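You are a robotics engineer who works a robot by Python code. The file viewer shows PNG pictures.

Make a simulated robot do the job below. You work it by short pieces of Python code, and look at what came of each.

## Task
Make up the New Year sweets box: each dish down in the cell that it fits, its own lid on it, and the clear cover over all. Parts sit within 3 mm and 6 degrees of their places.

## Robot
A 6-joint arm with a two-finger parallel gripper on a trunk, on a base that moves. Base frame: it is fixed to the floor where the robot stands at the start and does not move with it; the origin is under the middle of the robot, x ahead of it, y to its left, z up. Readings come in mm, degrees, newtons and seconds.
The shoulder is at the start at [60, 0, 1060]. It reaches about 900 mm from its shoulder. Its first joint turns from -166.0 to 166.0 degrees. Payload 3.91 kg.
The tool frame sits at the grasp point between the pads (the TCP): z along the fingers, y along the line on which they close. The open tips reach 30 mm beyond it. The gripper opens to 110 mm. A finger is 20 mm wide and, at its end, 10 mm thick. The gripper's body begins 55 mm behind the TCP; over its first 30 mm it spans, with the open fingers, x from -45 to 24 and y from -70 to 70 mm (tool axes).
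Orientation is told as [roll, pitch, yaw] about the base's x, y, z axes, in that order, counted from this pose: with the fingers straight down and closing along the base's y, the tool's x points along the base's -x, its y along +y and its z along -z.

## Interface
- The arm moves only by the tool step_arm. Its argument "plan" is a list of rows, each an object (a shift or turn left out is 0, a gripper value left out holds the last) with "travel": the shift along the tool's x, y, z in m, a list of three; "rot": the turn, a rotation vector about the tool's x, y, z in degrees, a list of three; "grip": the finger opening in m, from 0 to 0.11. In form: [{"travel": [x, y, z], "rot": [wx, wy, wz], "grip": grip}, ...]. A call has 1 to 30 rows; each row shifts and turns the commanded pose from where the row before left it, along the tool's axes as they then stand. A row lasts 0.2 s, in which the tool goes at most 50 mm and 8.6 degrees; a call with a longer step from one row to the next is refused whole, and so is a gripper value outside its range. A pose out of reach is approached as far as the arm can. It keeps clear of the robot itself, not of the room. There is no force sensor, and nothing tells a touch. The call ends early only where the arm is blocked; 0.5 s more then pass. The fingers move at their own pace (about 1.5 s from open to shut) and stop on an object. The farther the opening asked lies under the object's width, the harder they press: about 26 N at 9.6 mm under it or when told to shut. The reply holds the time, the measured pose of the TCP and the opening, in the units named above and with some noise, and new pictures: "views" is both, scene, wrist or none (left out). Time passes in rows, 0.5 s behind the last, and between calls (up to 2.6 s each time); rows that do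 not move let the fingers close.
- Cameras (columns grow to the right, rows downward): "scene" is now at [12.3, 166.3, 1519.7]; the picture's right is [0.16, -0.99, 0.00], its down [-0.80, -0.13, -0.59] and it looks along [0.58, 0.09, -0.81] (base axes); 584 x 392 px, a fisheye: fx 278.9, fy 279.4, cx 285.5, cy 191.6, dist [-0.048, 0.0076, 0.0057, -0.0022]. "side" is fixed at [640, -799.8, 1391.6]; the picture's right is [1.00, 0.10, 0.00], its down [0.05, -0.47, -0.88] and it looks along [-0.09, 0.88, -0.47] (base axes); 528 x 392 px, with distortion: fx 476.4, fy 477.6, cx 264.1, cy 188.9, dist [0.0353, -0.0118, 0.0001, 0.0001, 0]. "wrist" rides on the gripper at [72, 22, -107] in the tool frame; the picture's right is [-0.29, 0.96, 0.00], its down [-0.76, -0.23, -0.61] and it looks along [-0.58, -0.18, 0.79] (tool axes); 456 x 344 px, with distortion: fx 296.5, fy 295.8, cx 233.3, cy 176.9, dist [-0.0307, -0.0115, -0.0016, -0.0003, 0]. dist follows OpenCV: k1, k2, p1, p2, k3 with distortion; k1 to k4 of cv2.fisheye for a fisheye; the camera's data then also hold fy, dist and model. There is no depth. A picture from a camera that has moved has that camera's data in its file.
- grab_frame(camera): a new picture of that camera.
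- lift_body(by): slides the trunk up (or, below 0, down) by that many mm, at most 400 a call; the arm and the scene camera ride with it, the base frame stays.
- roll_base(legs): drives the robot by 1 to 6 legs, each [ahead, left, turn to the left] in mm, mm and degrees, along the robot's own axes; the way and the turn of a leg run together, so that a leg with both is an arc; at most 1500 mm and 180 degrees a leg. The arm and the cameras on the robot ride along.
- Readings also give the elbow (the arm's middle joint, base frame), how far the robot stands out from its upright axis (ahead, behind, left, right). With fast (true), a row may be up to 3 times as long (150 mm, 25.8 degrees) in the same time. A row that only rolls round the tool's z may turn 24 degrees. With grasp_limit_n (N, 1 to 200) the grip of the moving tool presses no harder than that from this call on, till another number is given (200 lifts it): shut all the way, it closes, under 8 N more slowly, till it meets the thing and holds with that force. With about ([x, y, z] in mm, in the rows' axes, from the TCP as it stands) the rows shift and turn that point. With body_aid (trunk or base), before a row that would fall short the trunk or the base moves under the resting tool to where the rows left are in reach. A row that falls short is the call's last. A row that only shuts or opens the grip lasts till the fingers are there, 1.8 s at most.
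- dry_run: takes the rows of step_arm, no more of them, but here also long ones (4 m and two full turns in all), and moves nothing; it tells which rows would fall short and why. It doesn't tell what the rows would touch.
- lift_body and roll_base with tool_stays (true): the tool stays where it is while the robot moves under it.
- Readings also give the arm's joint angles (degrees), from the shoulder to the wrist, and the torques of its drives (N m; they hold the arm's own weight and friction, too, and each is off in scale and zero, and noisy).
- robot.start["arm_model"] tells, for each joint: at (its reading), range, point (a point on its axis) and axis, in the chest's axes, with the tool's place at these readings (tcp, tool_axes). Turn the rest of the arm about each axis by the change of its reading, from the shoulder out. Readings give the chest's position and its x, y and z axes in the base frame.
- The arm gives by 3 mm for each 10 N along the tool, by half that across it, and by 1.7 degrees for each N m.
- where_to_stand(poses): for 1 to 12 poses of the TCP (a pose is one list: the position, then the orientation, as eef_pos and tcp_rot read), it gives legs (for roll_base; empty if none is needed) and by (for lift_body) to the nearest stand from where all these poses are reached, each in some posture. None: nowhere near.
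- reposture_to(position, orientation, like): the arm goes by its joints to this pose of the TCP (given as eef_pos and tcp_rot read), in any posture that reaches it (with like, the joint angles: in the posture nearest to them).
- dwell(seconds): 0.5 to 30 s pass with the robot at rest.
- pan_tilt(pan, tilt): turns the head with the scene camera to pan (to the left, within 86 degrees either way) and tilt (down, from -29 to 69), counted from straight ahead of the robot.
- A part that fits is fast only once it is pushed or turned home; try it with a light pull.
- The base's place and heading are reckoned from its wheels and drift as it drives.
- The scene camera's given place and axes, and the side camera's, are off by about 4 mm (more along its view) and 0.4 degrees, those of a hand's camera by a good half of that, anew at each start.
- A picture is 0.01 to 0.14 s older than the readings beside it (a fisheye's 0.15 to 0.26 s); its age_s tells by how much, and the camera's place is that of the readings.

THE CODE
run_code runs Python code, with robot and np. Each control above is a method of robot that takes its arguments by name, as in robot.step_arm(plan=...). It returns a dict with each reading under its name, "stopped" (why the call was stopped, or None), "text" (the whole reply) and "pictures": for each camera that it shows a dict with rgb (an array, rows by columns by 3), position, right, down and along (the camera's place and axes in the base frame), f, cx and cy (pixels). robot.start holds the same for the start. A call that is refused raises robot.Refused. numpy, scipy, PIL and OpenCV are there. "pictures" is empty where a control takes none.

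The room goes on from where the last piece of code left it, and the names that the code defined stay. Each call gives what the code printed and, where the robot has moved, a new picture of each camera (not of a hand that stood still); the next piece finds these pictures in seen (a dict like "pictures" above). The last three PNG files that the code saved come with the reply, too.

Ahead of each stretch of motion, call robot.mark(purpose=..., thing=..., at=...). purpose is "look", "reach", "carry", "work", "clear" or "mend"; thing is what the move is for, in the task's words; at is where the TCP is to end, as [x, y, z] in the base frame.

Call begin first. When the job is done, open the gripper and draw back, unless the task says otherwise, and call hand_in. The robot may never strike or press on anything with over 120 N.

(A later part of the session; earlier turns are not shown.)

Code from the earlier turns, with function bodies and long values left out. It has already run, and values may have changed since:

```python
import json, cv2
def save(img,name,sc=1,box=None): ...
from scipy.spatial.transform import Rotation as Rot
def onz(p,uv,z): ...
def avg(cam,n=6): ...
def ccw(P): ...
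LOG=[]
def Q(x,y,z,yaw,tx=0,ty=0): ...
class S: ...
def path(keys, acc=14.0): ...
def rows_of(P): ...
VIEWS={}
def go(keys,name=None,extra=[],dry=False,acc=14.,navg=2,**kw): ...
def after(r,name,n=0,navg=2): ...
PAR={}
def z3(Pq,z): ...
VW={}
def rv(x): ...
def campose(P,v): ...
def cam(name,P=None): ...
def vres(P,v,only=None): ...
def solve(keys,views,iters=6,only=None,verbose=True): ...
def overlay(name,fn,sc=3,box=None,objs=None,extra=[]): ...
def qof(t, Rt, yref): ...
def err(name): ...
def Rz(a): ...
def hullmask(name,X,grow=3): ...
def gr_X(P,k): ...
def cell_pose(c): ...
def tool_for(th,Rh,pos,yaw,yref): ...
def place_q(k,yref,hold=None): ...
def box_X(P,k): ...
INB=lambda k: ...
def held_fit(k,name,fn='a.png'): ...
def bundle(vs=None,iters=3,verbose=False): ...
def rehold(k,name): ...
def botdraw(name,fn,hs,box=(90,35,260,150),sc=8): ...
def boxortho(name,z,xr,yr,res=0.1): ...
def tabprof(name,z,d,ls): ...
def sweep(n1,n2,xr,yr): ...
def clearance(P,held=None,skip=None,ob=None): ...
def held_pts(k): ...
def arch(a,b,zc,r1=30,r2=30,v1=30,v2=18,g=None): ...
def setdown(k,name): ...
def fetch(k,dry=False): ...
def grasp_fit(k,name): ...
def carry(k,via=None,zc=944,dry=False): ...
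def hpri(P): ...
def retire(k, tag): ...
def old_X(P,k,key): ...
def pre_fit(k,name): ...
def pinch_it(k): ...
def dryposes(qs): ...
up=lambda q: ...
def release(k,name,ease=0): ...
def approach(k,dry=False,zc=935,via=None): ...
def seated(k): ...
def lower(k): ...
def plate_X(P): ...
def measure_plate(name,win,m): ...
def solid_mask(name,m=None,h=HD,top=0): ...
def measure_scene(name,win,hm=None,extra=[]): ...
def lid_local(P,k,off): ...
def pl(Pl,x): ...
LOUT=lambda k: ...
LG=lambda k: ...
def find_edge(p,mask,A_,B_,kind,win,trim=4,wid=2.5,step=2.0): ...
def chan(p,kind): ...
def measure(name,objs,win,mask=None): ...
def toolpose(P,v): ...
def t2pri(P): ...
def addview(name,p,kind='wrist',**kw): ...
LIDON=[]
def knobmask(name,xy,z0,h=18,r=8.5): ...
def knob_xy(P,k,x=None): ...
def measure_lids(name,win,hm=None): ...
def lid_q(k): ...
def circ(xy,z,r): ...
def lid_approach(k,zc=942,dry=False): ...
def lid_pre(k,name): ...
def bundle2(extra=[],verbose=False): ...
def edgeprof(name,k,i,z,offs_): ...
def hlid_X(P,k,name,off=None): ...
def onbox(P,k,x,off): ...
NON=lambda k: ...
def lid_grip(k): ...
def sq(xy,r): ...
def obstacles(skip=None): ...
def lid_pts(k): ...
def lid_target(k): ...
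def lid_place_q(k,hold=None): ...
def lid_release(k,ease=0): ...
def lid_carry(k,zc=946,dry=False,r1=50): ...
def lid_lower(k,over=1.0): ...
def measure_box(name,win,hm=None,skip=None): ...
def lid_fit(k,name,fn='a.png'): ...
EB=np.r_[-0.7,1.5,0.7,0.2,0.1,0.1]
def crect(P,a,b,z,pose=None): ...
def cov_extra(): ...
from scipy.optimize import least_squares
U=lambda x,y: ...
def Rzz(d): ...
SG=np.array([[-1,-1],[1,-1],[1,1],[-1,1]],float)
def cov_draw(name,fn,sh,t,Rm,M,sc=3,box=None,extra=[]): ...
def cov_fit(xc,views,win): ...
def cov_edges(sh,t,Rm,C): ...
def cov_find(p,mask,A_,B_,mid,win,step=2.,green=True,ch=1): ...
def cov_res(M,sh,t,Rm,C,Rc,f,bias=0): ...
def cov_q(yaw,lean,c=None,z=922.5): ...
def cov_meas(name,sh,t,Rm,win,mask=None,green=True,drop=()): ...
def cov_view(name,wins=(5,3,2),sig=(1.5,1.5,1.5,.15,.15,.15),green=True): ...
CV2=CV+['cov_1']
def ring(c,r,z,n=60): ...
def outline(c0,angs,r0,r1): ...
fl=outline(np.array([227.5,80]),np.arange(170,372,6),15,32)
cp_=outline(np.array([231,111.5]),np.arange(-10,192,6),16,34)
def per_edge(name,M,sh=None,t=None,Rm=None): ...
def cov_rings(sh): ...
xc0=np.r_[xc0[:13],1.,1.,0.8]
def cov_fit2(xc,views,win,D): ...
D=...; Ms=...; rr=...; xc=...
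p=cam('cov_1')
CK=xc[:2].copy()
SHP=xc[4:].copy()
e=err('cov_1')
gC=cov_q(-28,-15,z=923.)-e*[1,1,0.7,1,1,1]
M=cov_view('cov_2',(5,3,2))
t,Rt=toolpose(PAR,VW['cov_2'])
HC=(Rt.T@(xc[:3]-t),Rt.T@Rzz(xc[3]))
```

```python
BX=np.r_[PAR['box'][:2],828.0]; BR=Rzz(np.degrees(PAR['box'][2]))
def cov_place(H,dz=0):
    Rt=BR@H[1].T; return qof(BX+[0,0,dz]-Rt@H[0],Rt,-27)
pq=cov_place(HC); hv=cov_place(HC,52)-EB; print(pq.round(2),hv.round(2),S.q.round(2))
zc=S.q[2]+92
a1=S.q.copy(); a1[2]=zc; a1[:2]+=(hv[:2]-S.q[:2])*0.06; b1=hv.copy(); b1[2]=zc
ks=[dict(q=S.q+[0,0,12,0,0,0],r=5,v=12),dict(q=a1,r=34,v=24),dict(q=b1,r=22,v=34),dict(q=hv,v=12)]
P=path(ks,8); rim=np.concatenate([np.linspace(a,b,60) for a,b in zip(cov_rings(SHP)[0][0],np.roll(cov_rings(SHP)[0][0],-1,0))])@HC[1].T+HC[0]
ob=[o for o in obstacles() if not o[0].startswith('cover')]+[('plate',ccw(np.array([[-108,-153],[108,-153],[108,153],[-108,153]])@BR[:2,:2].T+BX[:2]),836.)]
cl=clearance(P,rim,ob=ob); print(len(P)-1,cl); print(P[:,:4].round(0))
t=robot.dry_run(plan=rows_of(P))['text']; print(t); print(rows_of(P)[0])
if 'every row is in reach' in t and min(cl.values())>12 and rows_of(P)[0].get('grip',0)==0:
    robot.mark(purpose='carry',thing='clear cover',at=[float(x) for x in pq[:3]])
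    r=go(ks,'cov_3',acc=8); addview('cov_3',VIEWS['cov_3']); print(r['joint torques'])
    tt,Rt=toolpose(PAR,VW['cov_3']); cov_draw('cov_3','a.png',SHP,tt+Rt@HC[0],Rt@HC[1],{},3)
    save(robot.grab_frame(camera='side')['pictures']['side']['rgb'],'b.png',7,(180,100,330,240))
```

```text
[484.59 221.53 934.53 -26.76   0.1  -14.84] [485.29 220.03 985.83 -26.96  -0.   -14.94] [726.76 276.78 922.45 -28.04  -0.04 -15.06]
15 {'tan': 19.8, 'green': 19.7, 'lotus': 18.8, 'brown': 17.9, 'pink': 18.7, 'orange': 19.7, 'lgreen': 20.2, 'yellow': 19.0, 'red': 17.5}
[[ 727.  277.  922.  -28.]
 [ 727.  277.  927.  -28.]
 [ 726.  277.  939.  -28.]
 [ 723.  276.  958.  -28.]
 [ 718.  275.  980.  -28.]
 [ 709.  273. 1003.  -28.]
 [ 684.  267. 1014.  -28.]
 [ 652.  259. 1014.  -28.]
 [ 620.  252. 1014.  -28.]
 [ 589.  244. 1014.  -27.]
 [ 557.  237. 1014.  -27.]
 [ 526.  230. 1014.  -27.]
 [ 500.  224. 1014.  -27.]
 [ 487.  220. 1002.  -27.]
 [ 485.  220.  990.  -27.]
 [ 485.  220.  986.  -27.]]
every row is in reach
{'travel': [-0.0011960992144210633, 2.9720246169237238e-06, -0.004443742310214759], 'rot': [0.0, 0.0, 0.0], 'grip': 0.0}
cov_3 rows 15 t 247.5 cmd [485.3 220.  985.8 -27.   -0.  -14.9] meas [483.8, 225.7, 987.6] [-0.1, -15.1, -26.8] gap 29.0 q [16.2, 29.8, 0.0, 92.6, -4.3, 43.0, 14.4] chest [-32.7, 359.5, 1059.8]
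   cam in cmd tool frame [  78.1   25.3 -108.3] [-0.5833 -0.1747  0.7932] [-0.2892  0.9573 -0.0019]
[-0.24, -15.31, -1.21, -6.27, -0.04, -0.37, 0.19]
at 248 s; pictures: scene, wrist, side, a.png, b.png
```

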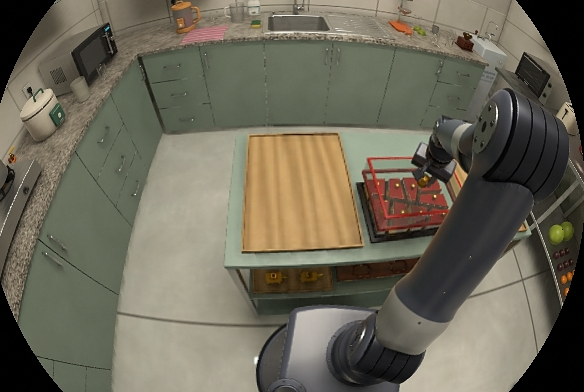

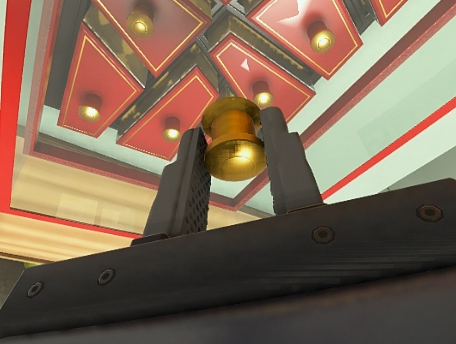

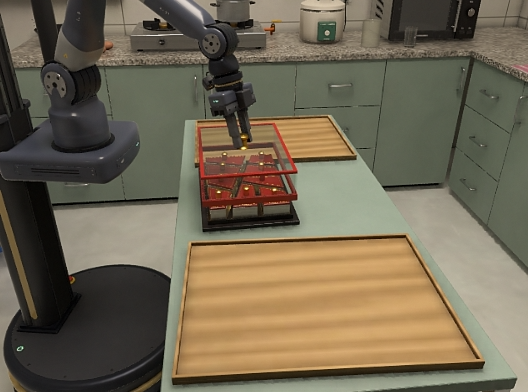

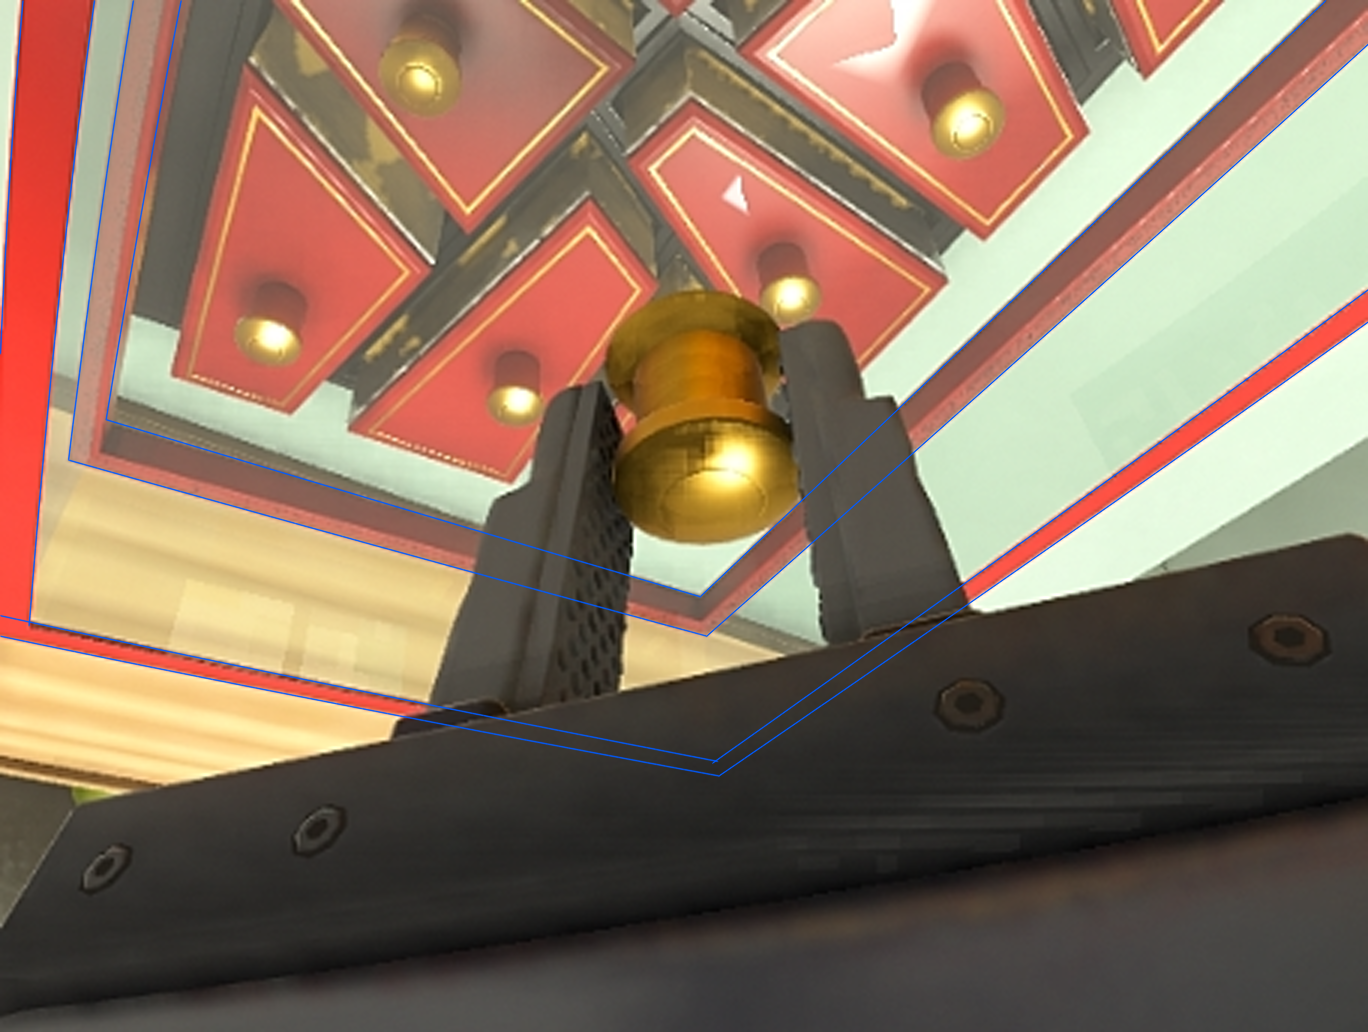

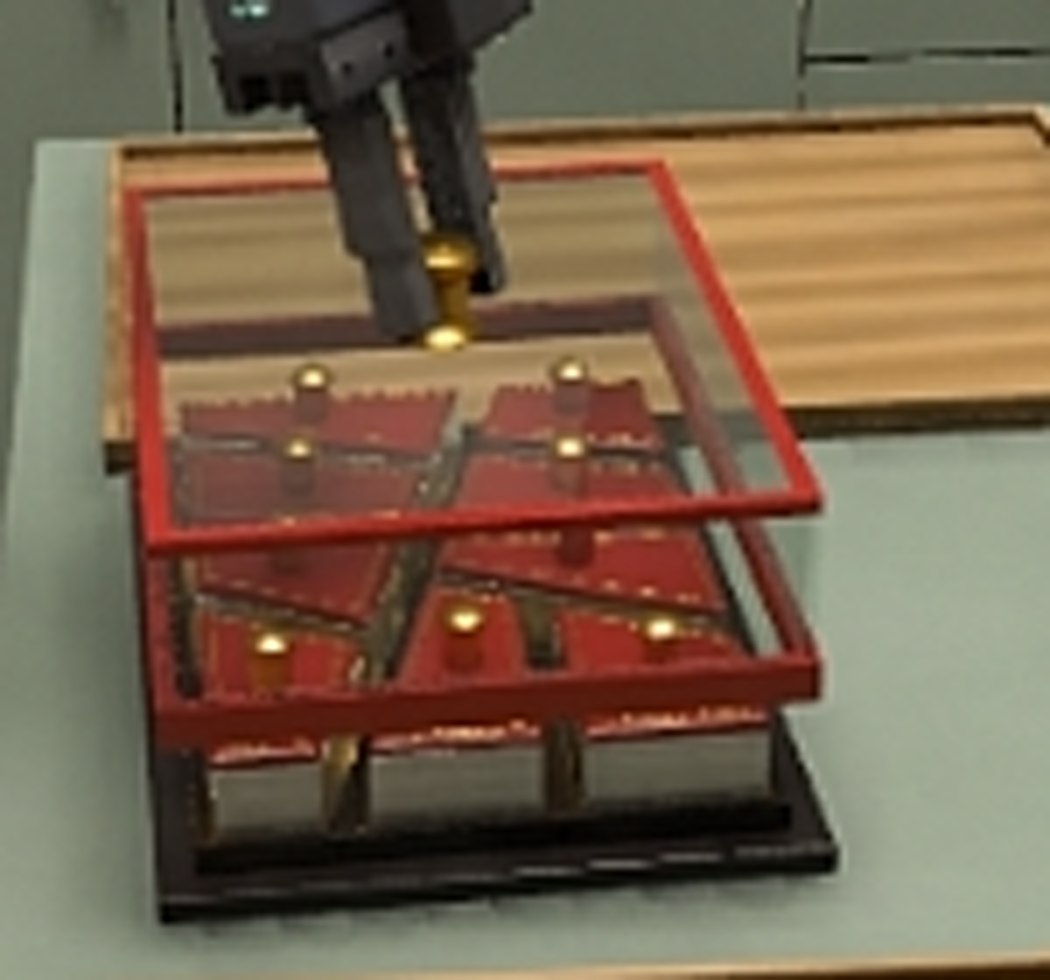

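```python
def cov_hover(name,H0,fn='a.png',held=True):
    v=VW[name]; H=H0
    for win in (6,3,1.8):
        tt,Rt=toolpose(PAR,v); t,Rm=tt+Rt@H[0],Rt@H[1]
        hm=hullmask(name,np.r_[ring([0,0],17,68,12),ring([0,0],17,101,12)]@Rm.T+t,2)
        for rs in cov_rings(SHP)[(0 if t[2]>858 else 1):]:
            rs=np.array(rs)@Rm.T+t
            for i in range(4): hm|=hullmask(name,np.r_[rs[:,i],rs[:,(i+1)%4]],2)
        km=hm.copy()
        for k in LIDON: km|=knobmask(name,onbox(PAR,k,PAR['N'+k],1).mean(0),PAR['zon'][0])
        measure(name,[NON(k) for k in LIDON],win,km); v['sig']=[1.5,1.5,1.5,.2,.2,.2]; solve(['v'+name],[name],verbose=win<2)
    print('  res',{(o[2] if len(o)>2 else o[1]):(len(e),round(float(np.median(np.abs(e))),2)) for o in v['meas'] for e in [vres(PAR,v,[o])] if len(e)},'sd',S.sd['v'+name].round(2))
    tt,Rt=toolpose(PAR,v); t0,R0_=tt+Rt@H0[0],Rt@H0[1]; piv=t0+R0_@[0,0,96.]; d=np.zeros(6); cp=campose(PAR,v)
    pose=lambda d:(rv(d[3:])@(t0-piv)+piv+d[:3],rv(d[3:])@R0_)
    for win in(4,2):
        M=cov_meas(name,SHP,*pose(d),win,green=False)
        r=least_squares(lambda d:np.r_[cov_res(M,SHP,*pose(d),*cp,v['p']['f'],0.2)*0.5,d/np.array([1,1,1,1,1,1.])*0.15],d,loss='soft_l1',f_scale=0.1); d=r.x
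    t,Rm=pose(d); S.off=t-BX; S.roff=Rot.from_matrix(Rm@BR.T).as_rotvec(degrees=True)
    print('in-hand change',d.round(2),'med',np.median(np.abs(r.fun[:-6])*2).round(2),per_edge(name,M,SHP,t,Rm)); print('true-cmd',err(name).round(2),'cover off',S.off.round(2),'rot off',S.roff.round(2))
    cs=cov_rings(SHP)[0][0]; print('corner offsets in box axes',(((cs@Rm.T+t)-(cs@BR.T+BX))@BR).round(1).tolist())
    im=cov_draw(name,fn,SHP,t,Rm,M,3,extra=[(z3(onbox(PAR,k,PAR['N'+k],1),PAR['zon'][0]),(0,0,255)) for k in LIDON] if 0 else []); 
    overlay(name,'b.png',3)
    return (Rt.T@(t-tt),Rt.T@Rm)
H3=cov_hover('cov_3',HC)
```

```text
cov_3 439 med 0.07 out 0 [-0.83  0.6   0.9  -0.05 -0.08  0.11] [0.]
  res {'yellow': (119, 0.06), 'lgreen': (66, 0.07), 'green': (78, 0.05), 'brown': (13, 0.14), 'tan': (91, 0.05), 'lotus': (72, 0.15)} sd [0.25 0.17 0.12 0.07 0.11 0.04]
in-hand change [ 0.02 -0.32 -0.1   0.06  0.09  0.04] med 0.07 {(0, 0, 0): (61, 0.2, 0.19), (0, 0, 1): (45, -0.48, -0.15), (0, 1, 0): (99, 0.26, 0.26), (0, 1, 1): (99, 0.25, 0.3), (0, 3, 0): (67, 0.29, 0.18), (0, 3, 1): (16, -0.09, -0.09), (1, 0, 0): (57, -0.02, -0.02), (1, 0, 1): (57, 0.23, 0.15), (1, 1, 0): (66, 0.16, 0.16), (1, 1, 1): (68, 0.12, 0.12), (1, 3, 0): (8, 0.23, 0.22), (1, 3, 1): (101, 0.24, 0.21)}
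true-cmd [-2.36  0.85  0.61  0.1   0.02 -0.14] cover off [-1.32 -0.95 51.83] rot off [ 0.02 -0.16 -0.05]
corner offsets in box axes [[-1.6, -0.5, 51.6], [-1.6, -0.7, 52.2], [-1.4, -0.7, 52.1], [-1.4, -0.5, 51.5]]
at 248 s; pictures: a.png, b.png
```

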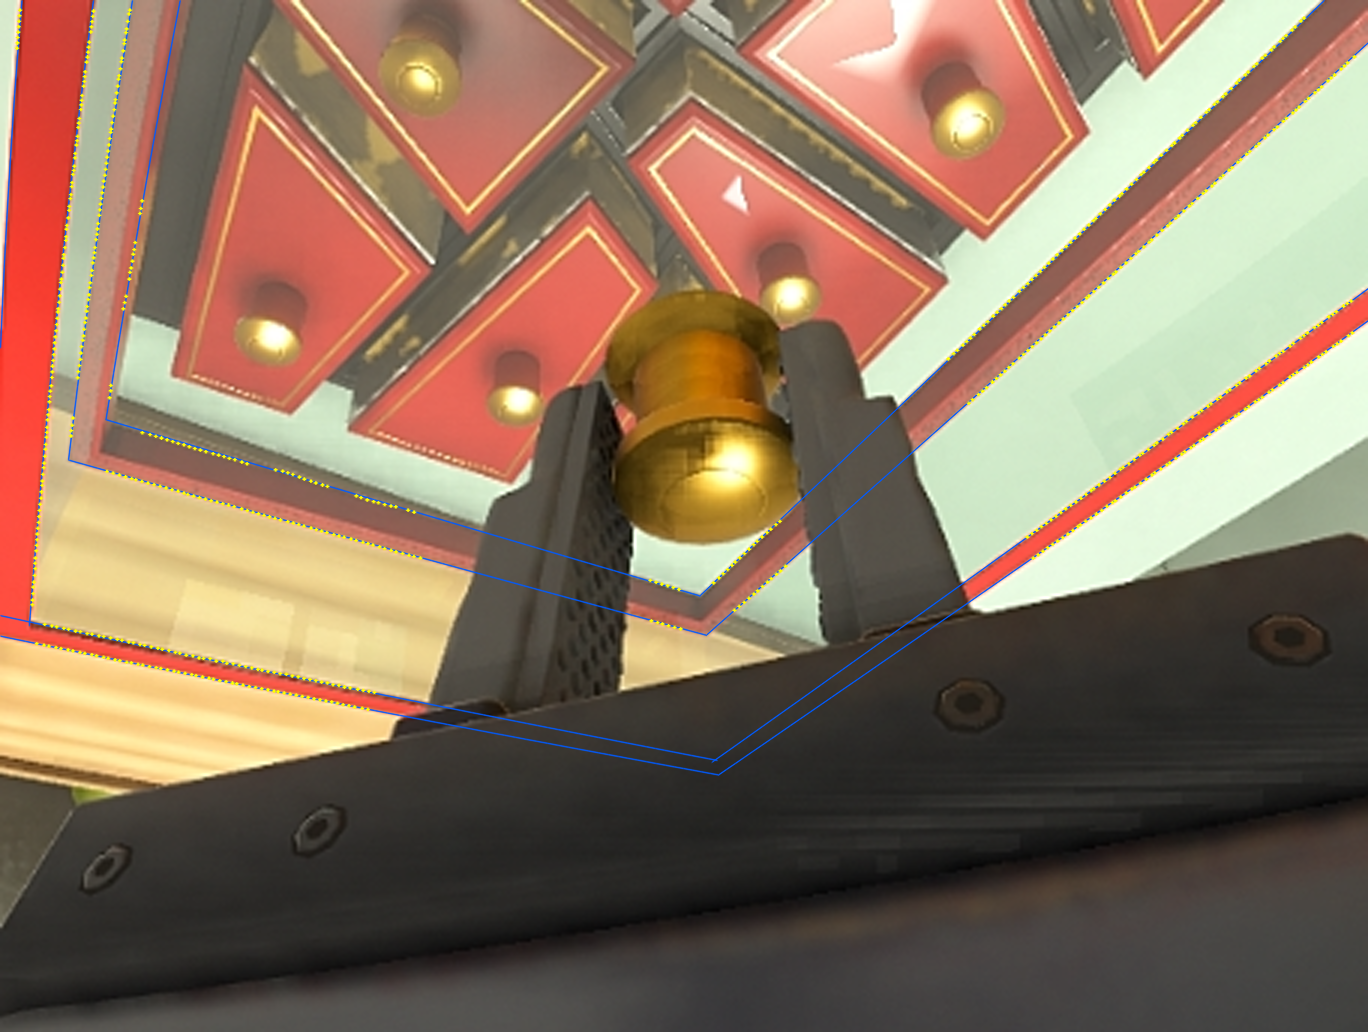

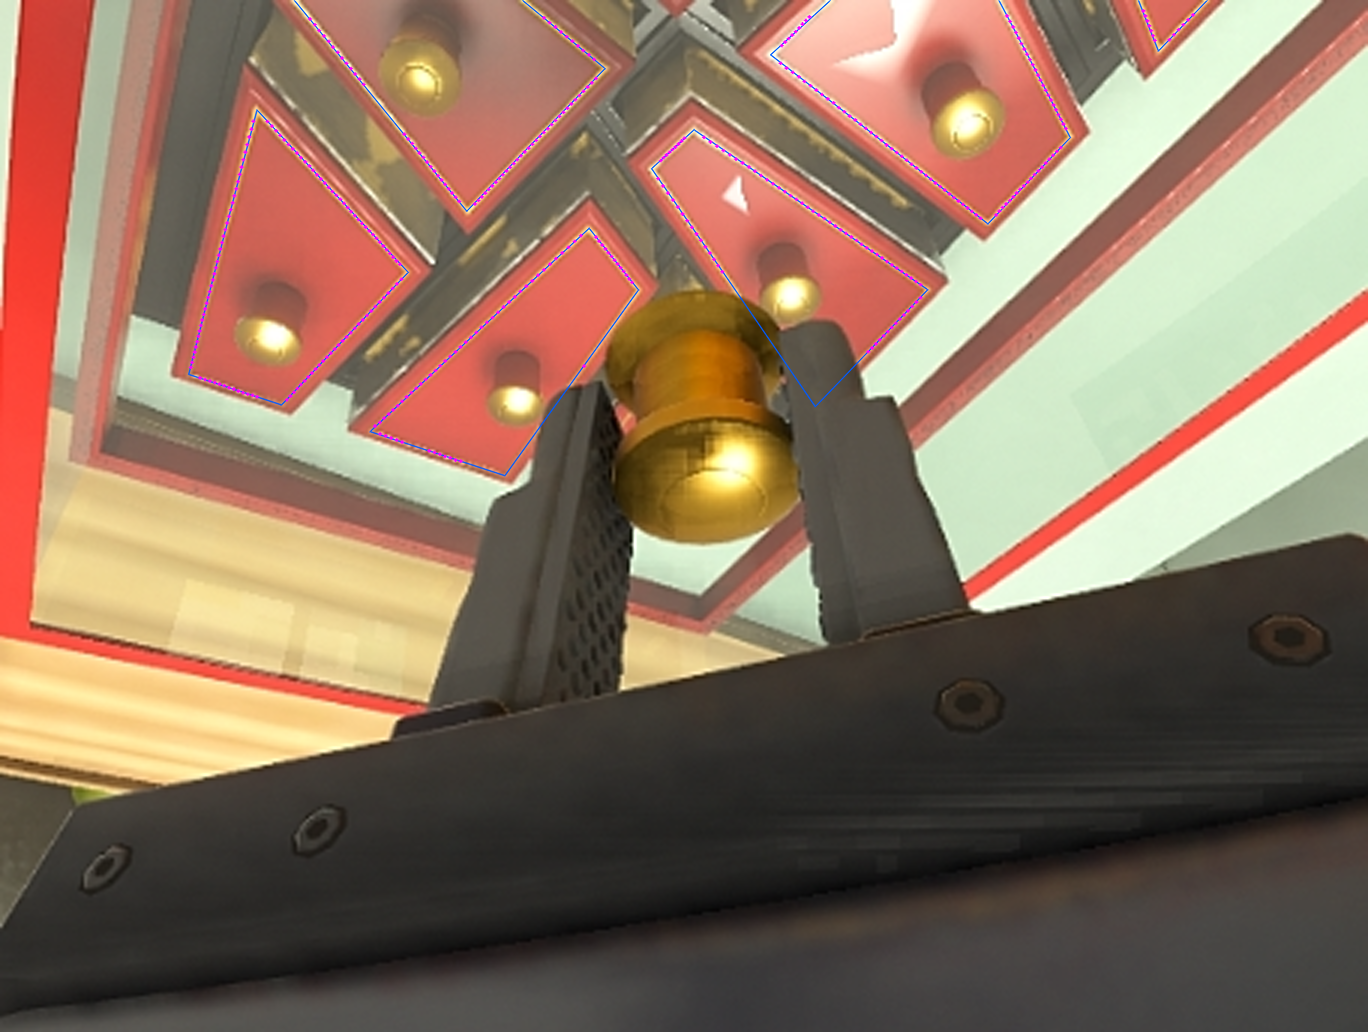

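```python
e=err('cov_3'); pq=cov_place(H3)-e; print((pq-S.q).round(2))
r=go([dict(q=pq+[0,0,44,0,0,0],v=7,r=2),dict(q=pq+[0,0,13,0,0,0],v=11,r=2),dict(q=pq+[0,0,-1.0,0,0,0],v=5)],'cov_4',acc=7)
addview('cov_4',VIEWS['cov_4']); print([x['joint torques'] for x in LOG[-2:]])
H4=cov_hover('cov_4',H3)
save(robot.grab_frame(camera='side')['pictures']['side']['rgb'],'b.png',7,(180,110,330,240))
```

```text
[  1.62   0.98 -51.82   0.06   0.09   0.14]
cov_4 rows 8 t 249.5 cmd [486.9 221.  933.  -26.9   0.1 -14.8] meas [484.6, 227.0, 936.6] [-0.1, -15.0, -26.9] gap 29.0 q [16.0, 35.4, 0.0, 94.8, -5.2, 35.3, 15.7] chest [-33.8, 360.5, 1059.7]
   cam in cmd tool frame [  77.8   24.5 -110.2] [-0.5832 -0.1747  0.7933] [-0.2901  0.9571 -0.0025]
[[-0.24, -15.31, -1.21, -6.27, -0.04, -0.37, 0.19], [-0.01, -13.42, -1.3, -3.73, -0.01, -0.24, 0.13]]
  cov_4 490 med 0.1 out 0 [-0.82  1.4   0.71 -0.06 -0.11  0.04] [0.]
  res {'yellow': (112, 0.09), 'lgreen': (42, 0.1), 'orange': (3, 0.02), 'green': (3, 0.14), 'pink': (38, 0.09), 'brown': (39, 0.14), 'tan': (140, 0.07), 'lotus': (113, 0.21)} sd [0.1  0.07 0.06 0.05 0.07 0.03]
in-hand change [ 0.18  1.96  0.57 -0.08  0.53 -0.08] med 0.12 {(0, 0, 0): (13, 0.69, 0.82), (0, 0, 1): (4, 0.4, -0.26), (0, 1, 0): (24, 0.66, 0.59), (0, 1, 1): (9, 0.6, -1.42), (0, 3, 0): (72, 0.57, 0.32), (1, 0, 0): (57, -0.03, 0.22), (1, 0, 1): (57, 0.3, 0.03), (1, 1, 0): (66, 0.19, 0.12), (1, 1, 1): (69, 0.14, 0.28), (1, 3, 0): (5, 0.12, 0.1), (1, 3, 1): (101, 0.2, 0.42)}
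true-cmd [-2.85  1.    2.34 -0.01 -0.02 -0.17] cover off [-1.12  2.01  1.3 ] rot off [-0.06  0.48 -0.19]
corner offsets in box axes [[-1.1, 2.6, 2.0], [-1.1, 1.9, 0.3], [-0.1, 1.9, 0.6], [-0.1, 2.6, 2.3]]
at 250 s; pictures: scene, wrist, side, a.png, b.png
```

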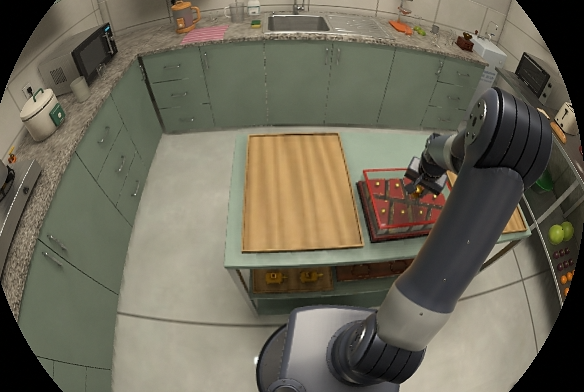

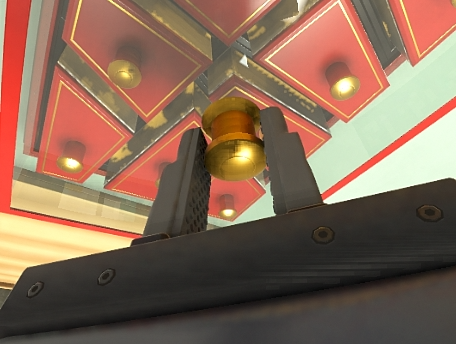

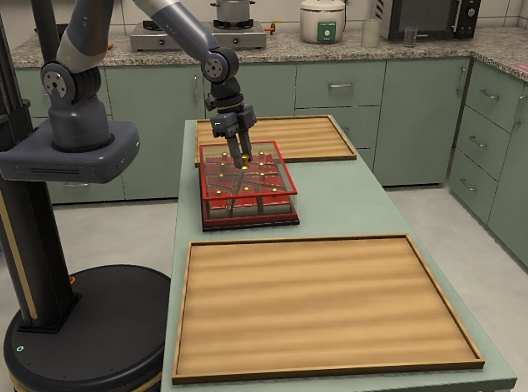

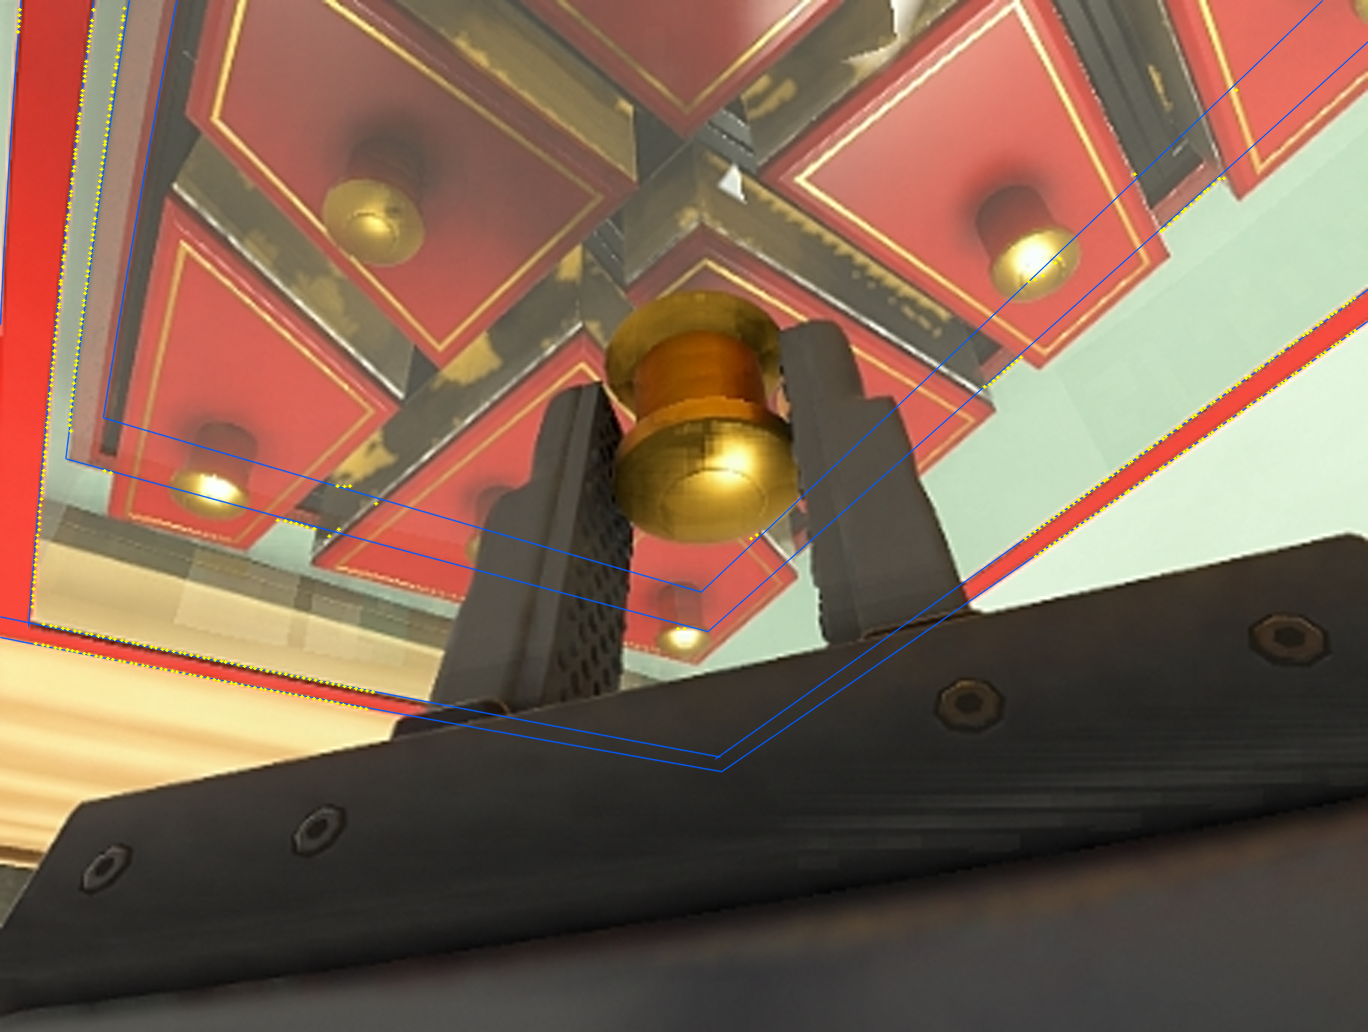

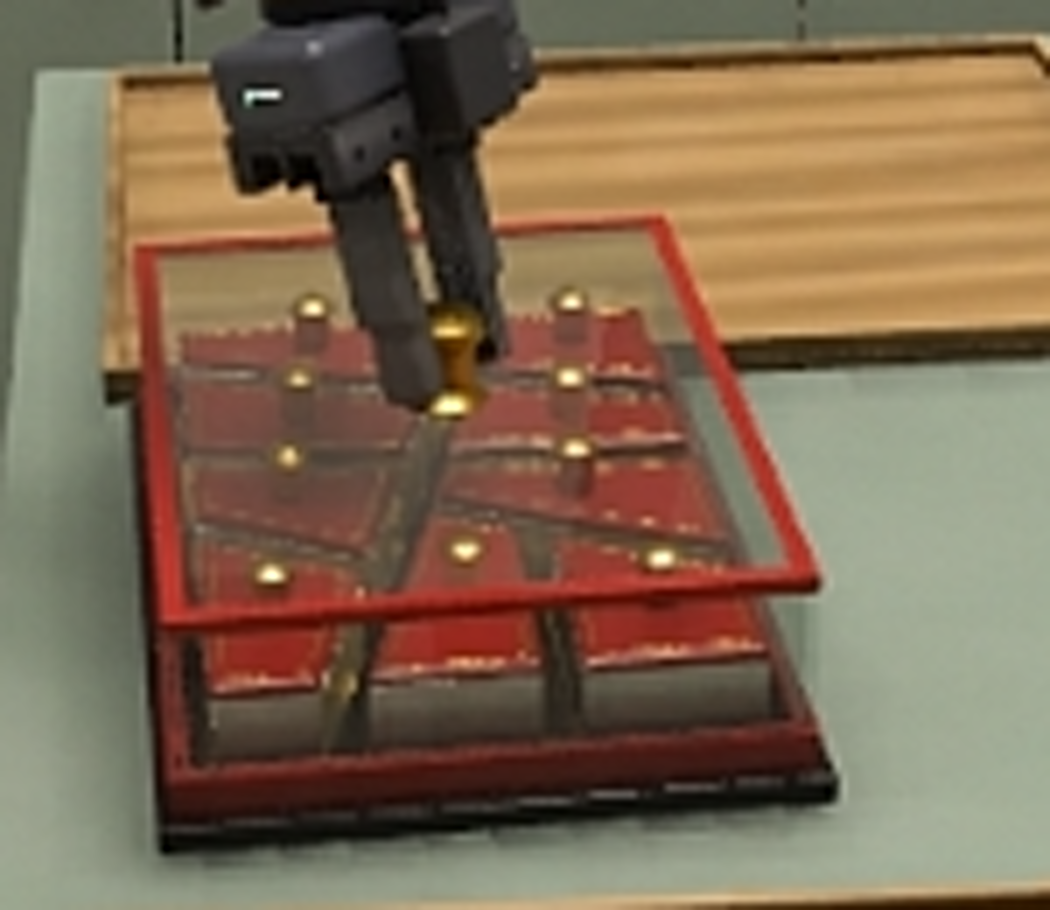

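```python
def held_fit(name,H0,keys):
    v=VW[name]; tt,Rt=toolpose(PAR,v); t0,R0_=tt+Rt@H0[0],Rt@H0[1]; piv=t0+R0_@[0,0,96.]; d=np.zeros(6); cp=campose(PAR,v)
    pose=lambda d:(rv(d[3:])@(t0-piv)+piv+d[:3],rv(d[3:])@R0_)
    M={k:x for k,x in cov_meas(name,SHP,*pose(d),2,green=False).items() if k in keys}
    print(name,'before',per_edge(name,M,SHP,t0,R0_))
    r=least_squares(lambda d:np.r_[cov_res(M,SHP,*pose(d),*cp,v['p']['f'],0.2)*0.5,d/np.array([.3,.3,.3,1,1,1.])*0.5],d,loss='soft_l1',f_scale=0.2); d=r.x
    t,Rm=pose(d); print('  change',d.round(2),'off',(t-BX).round(2),Rot.from_matrix(Rm@BR.T).as_rotvec(degrees=True).round(2),'| rigid off',(t0-BX).round(2),Rot.from_matrix(R0_@BR.T).as_rotvec(degrees=True).round(2)); return t,Rm
TOPK=[(1,i,s) for i in range(4) for s in(0,1)]
held_fit('cov_3',HC,TOPK); t4,R4=held_fit('cov_4',HC,TOPK)
# side camera, with the calibration of side0
ps=avg('side',2); p=dict(VW['side0']['p']); p['rgb']=ps['rgb']; p['rgbf']=ps['rgbf']; VW['sideE']=dict(VW['side0'],p=p,name='sideE',meas={},mask=np.zeros((392,528),bool)); PAR['vsideE']=PAR['vside0'].copy(); PAR['bsideE']=np.zeros(1)
M=cov_meas('sideE',SHP,BX,BR,1.5,green=False); print(per_edge('sideE',M,SHP,BX,BR))
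cov_draw('sideE','a.png',SHP,BX,BR,M,10,(190,135,310,240),extra=[(np.c_[SG*PAR['plate'][:2],np.zeros(4)]@BR.T+[BX[0],BX[1],z],(0,255,0)) for z in(816.5,827)]);
```

```text
cov_3 before {(1, 0, 0): (57, -0.06, -0.13), (1, 0, 1): (57, 0.27, 0.27), (1, 1, 0): (65, -0.19, -0.15), (1, 1, 1): (68, 0.42, 0.38), (1, 3, 0): (9, 0.43, 0.43), (1, 3, 1): (101, 0.07, 0.2)}
  change [ 0.01 -0.   -0.06  0.06  0.13  0.03] off [-1.4  -0.64 51.88] [ 0.02 -0.12 -0.06] | rigid off [-1.2  -0.74 51.94] [-0.04 -0.25 -0.09]
cov_4 before {(1, 0, 0): (57, 0.0, -0.09), (1, 0, 1): (57, 0.29, 0.4), (1, 1, 0): (65, -0.2, -0.17), (1, 1, 1): (68, 0.42, 0.42), (1, 3, 0): (9, 0.46, 0.48), (1, 3, 1): (101, 0.07, 0.3)}
  change [ 0.02  0.01 -0.03  0.08  0.16  0.08] off [-0.54  0.54  0.8 ] [ 0.04  0.03 -0.06] | rigid off [-0.29  0.39  0.83] [-0.04 -0.13 -0.14]
{(0, 0, 0): (32, 0.35, 0.37), (0, 0, 1): (10, -1.35, -1.33), (0, 1, 0): (25, -0.04, -0.1), (0, 1, 1): (6, 0.43, -0.02), (0, 2, 0): (5, -1.09, -0.74), (0, 2, 1): (7, -0.06, 0.3), (1, 0, 0): (39, -0.29, -0.36), (1, 0, 1): (21, -1.16, -1.21), (1, 1, 0): (24, -0.16, -0.04), (1, 1, 1): (23, 0.15, 0.18), (1, 2, 0): (26, 0.01, 0.1), (1, 2, 1): (25, 0.07, 0.14), (1, 3, 0): (8, 0.13, 0.16), (1, 3, 1): (18, 0.02, 0.92)}
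at 250 s; pictures: a.png
```

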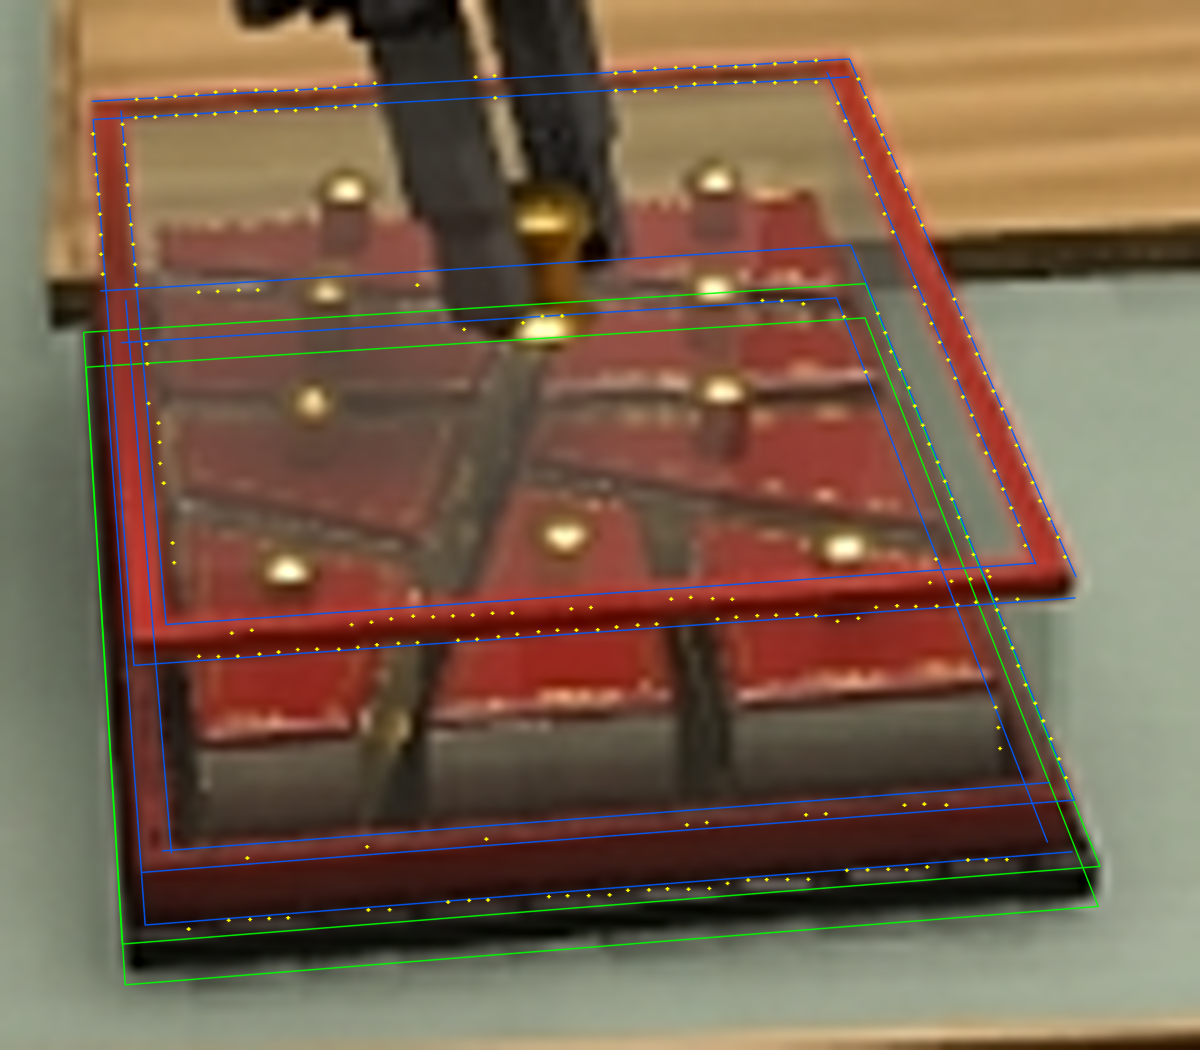

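```python
up=S.q+[0,0,62,0,0,0]; end=Q(440,275,1065,-27,0,-4)
g0=S.grip; S.grip=52.; ks=[dict(q=up,v=26,r=22),dict(q=end,v=40)]; P=path(ks,12); t=robot.dry_run(plan=rows_of(P))['text']; S.grip=g0; print(t); print(P[:,[0,1,2,5,6]].round(0))
if 'every row is in reach' in t:
    robot.mark(purpose='clear',thing='clear cover',at=[float(x) for x in end[:3]])
    r=robot.step_arm(plan=[{'grip':0.052}]); S.grip=52.; after(r,None)
    if r['finger_gap']>45: r=go(ks,'end',acc=12)
    save(VIEWS['end']['rgb'],'a.png',3); save(robot.grab_frame(camera='side')['pictures']['side']['rgb'],'b.png',9,(185,125,315,240))
```

```text
every row is in reach
[[ 487.  221.  933.  -15.   52.]
 [ 487.  221.  939.  -15.   52.]
 [ 487.  221.  955.  -15.   52.]
 [ 487.  221.  979.  -15.   52.]
 [ 479.  230. 1006.  -13.   52.]
 [ 463.  249. 1031.   -9.   52.]
 [ 450.  263. 1049.   -6.   52.]
 [ 443.  272. 1061.   -5.   52.]
 [ 440.  275. 1065.   -4.   52.]]
None rows 0 t 250.3 cmd [486.9 221.  933.  -26.9   0.1 -14.8] meas [484.5, 227.4, 933.9] [0.0, -14.9, -26.9] gap 51.9 q [16.0, 35.6, 0.0, 94.7, -5.3, 35.1, 15.9] chest [-33.8, 360.4, 1059.6]
end rows 8 t 252.6 cmd [ 440.  275. 1065.  -27.    0.   -4.] meas [437.4, 281.9, 1066.5] [0.2, -3.8, -26.8] gap 51.9 q [11.6, 20.3, 0.0, 89.1, -1.0, 66.9, 16.7] chest [-34.0, 360.5, 1059.6]
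   cam in cmd tool frame [  77.5   25.6 -108.7] [-0.5805 -0.1732  0.7956] [-0.2876  0.9577 -0.0014]
at 253 s; pictures: scene, wrist, side, a.png, b.png
```

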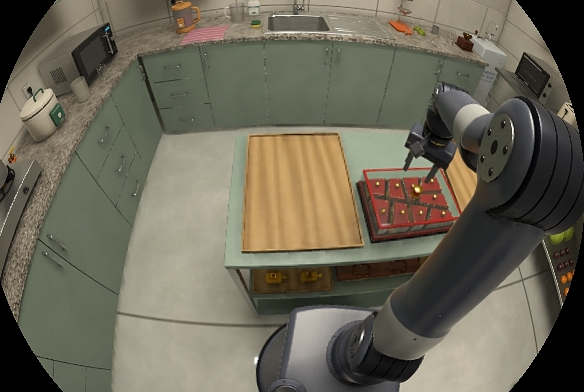

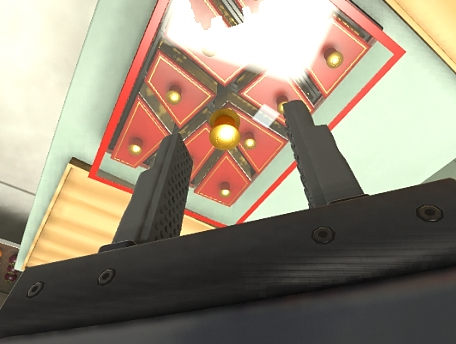

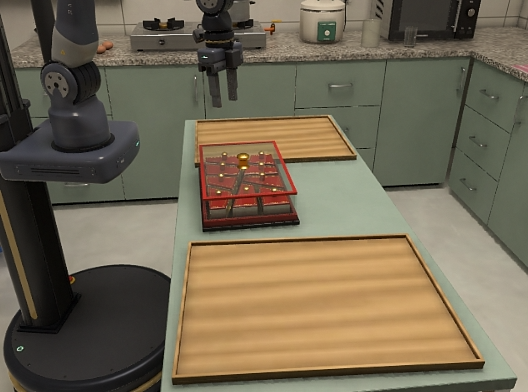

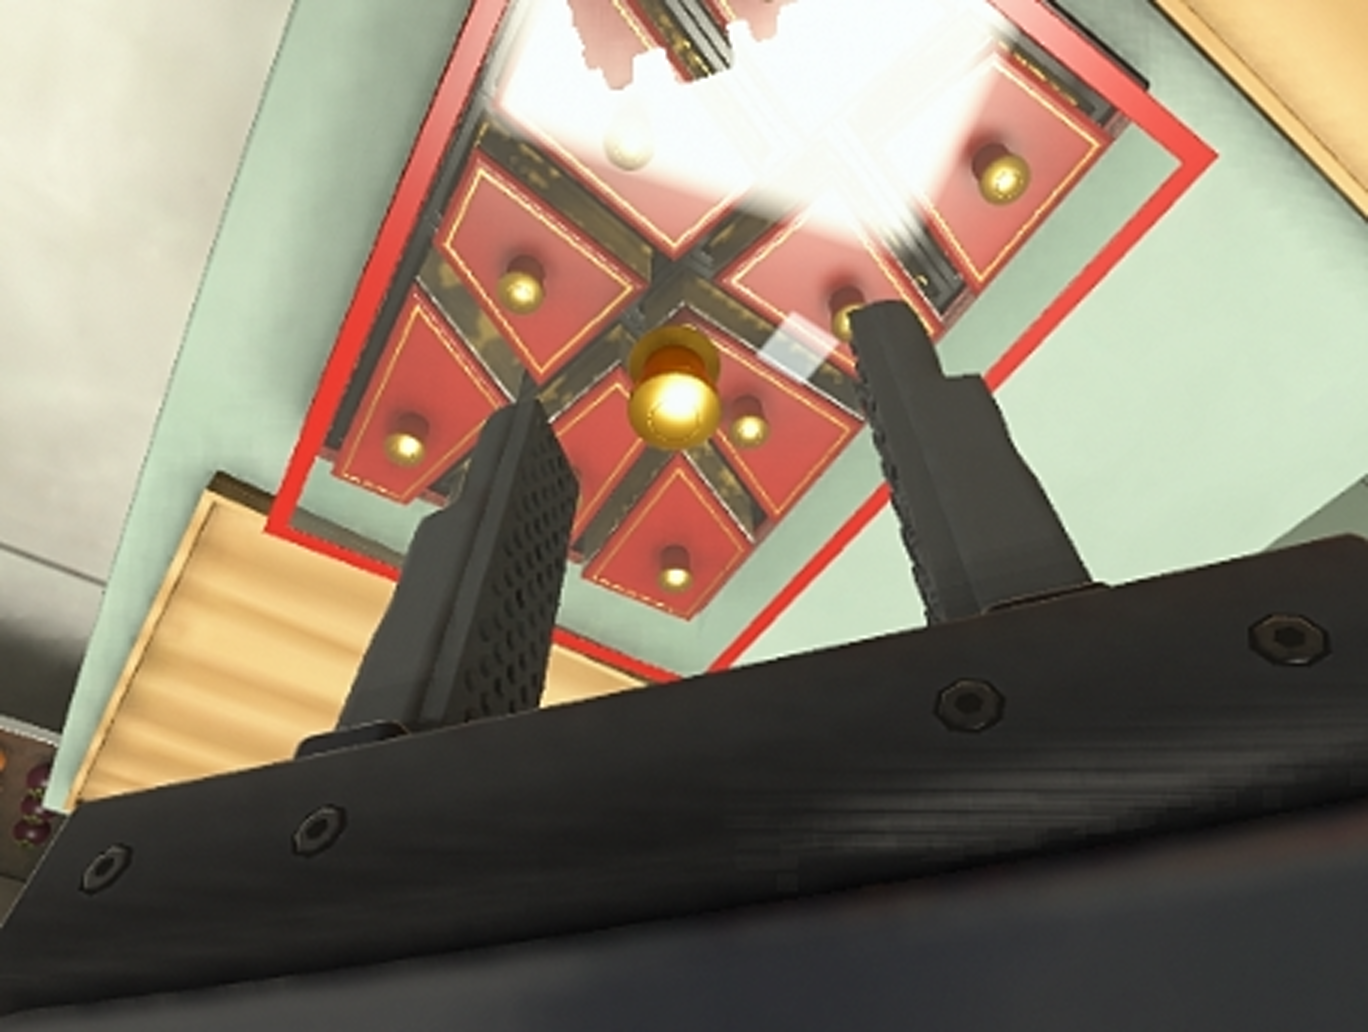

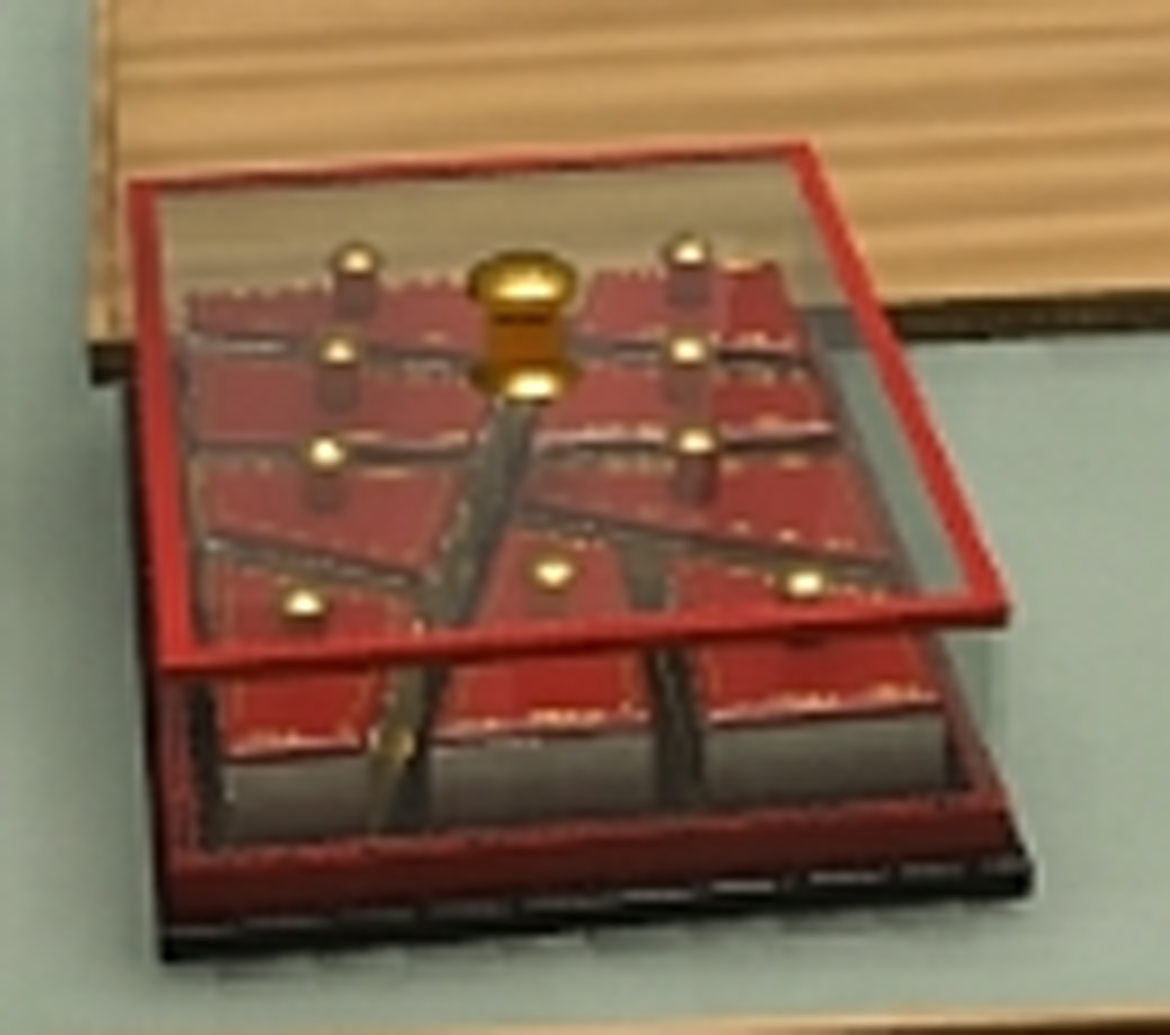

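```python
addview('end',VIEWS['end']); v=VW['end']; name='end'; v['sig']=[1.5,1.5,1.5,.2,.2,.2]
for win in(5,3,1.6):
    km=hullmask(name,np.r_[ring([0,0],17,68,12),ring([0,0],17,101,12)]@BR.T+BX,2)|(cv2.dilate((v['p']['rgb'].min(2)>235).astype(np.uint8)*(np.arange(344)[:,None]<85),np.ones((3,3),np.uint8))>0)
    for k in LIDON: km|=knobmask(name,onbox(PAR,k,PAR['N'+k],1).mean(0),PAR['zon'][0])
    measure(name,[NON(k) for k in LIDON],win,km); solve(['v'+name],[name],verbose=win<2)
print({o[2]:(len(e),round(float(np.median(np.abs(e))),2)) for o in v['meas'] for e in [vres(PAR,v,[o])] if len(e)})
d=np.zeros(6); pose=lambda d:(BX+d[:3],rv(d[3:])@BR); cp=campose(PAR,v)
for win in(3,2):
    M={k:x for k,x in cov_meas(name,SHP,*pose(d),win,green=False).items() if k[0]==1}
    r=least_squares(lambda d:np.r_[cov_res(M,SHP,*pose(d),*cp,v['p']['f'],0.2)*0.5,d/np.array([3,3,3,.5,.5,3.])*0.3],d,loss='soft_l1',f_scale=0.15); d=r.x
print('cover off its place',d.round(2),per_edge(name,M,SHP,*pose(d)))
overlay(name,'a.png',3,extra=[(cov_rings(SHP)[1][1]@BR.T+BX,(0,255,0))])
pc=avg('scene',2); save(pc['rgb'],'b.png',8,(345,155,475,255))
print({k:PAR['N'+k].round(1).tolist() for k in LIDON})
```

```text
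end 377 med 0.11 out 0 [-0.62  0.3   0.03 -0.03 -0.   -0.1 ] [0.]
{'yellow': (54, 0.1), 'lgreen': (17, 0.11), 'orange': (44, 0.05), 'green': (52, 0.08), 'pink': (36, 0.39), 'brown': (62, 0.15), 'tan': (31, 0.15), 'lotus': (81, 0.13)}
cover off its place [-0.43 -0.12  0.71  0.25 -0.31  0.09] {(1, 0, 0): (20, 0.07, 1.08), (1, 0, 1): (21, 0.1, 0.75), (1, 1, 0): (66, 0.02, 0.06), (1, 1, 1): (67, 0.0, 0.03), (1, 2, 0): (12, 0.43, 0.5), (1, 2, 1): (30, 0.16, 0.56), (1, 3, 0): (88, 0.24, 0.26), (1, 3, 1): (19, 1.48, 0.14)}
{'yellow': [-0.3, -0.7, -0.2], 'lgreen': [1.3, 0.2, 0.0], 'orange': [-0.4, -1.2, 0.1], 'green': [0.5, -0.9, -0.0], 'pink': [-0.3, -0.5, -0.7], 'red': [0.7, 0.9, -0.2], 'brown': [1.1, -0.1, -0.2], 'tan': [-0.2, -0.7, 0.0], 'lotus': [0.0, 0.0, -0.1]}
at 253 s; pictures: a.png, b.png
```

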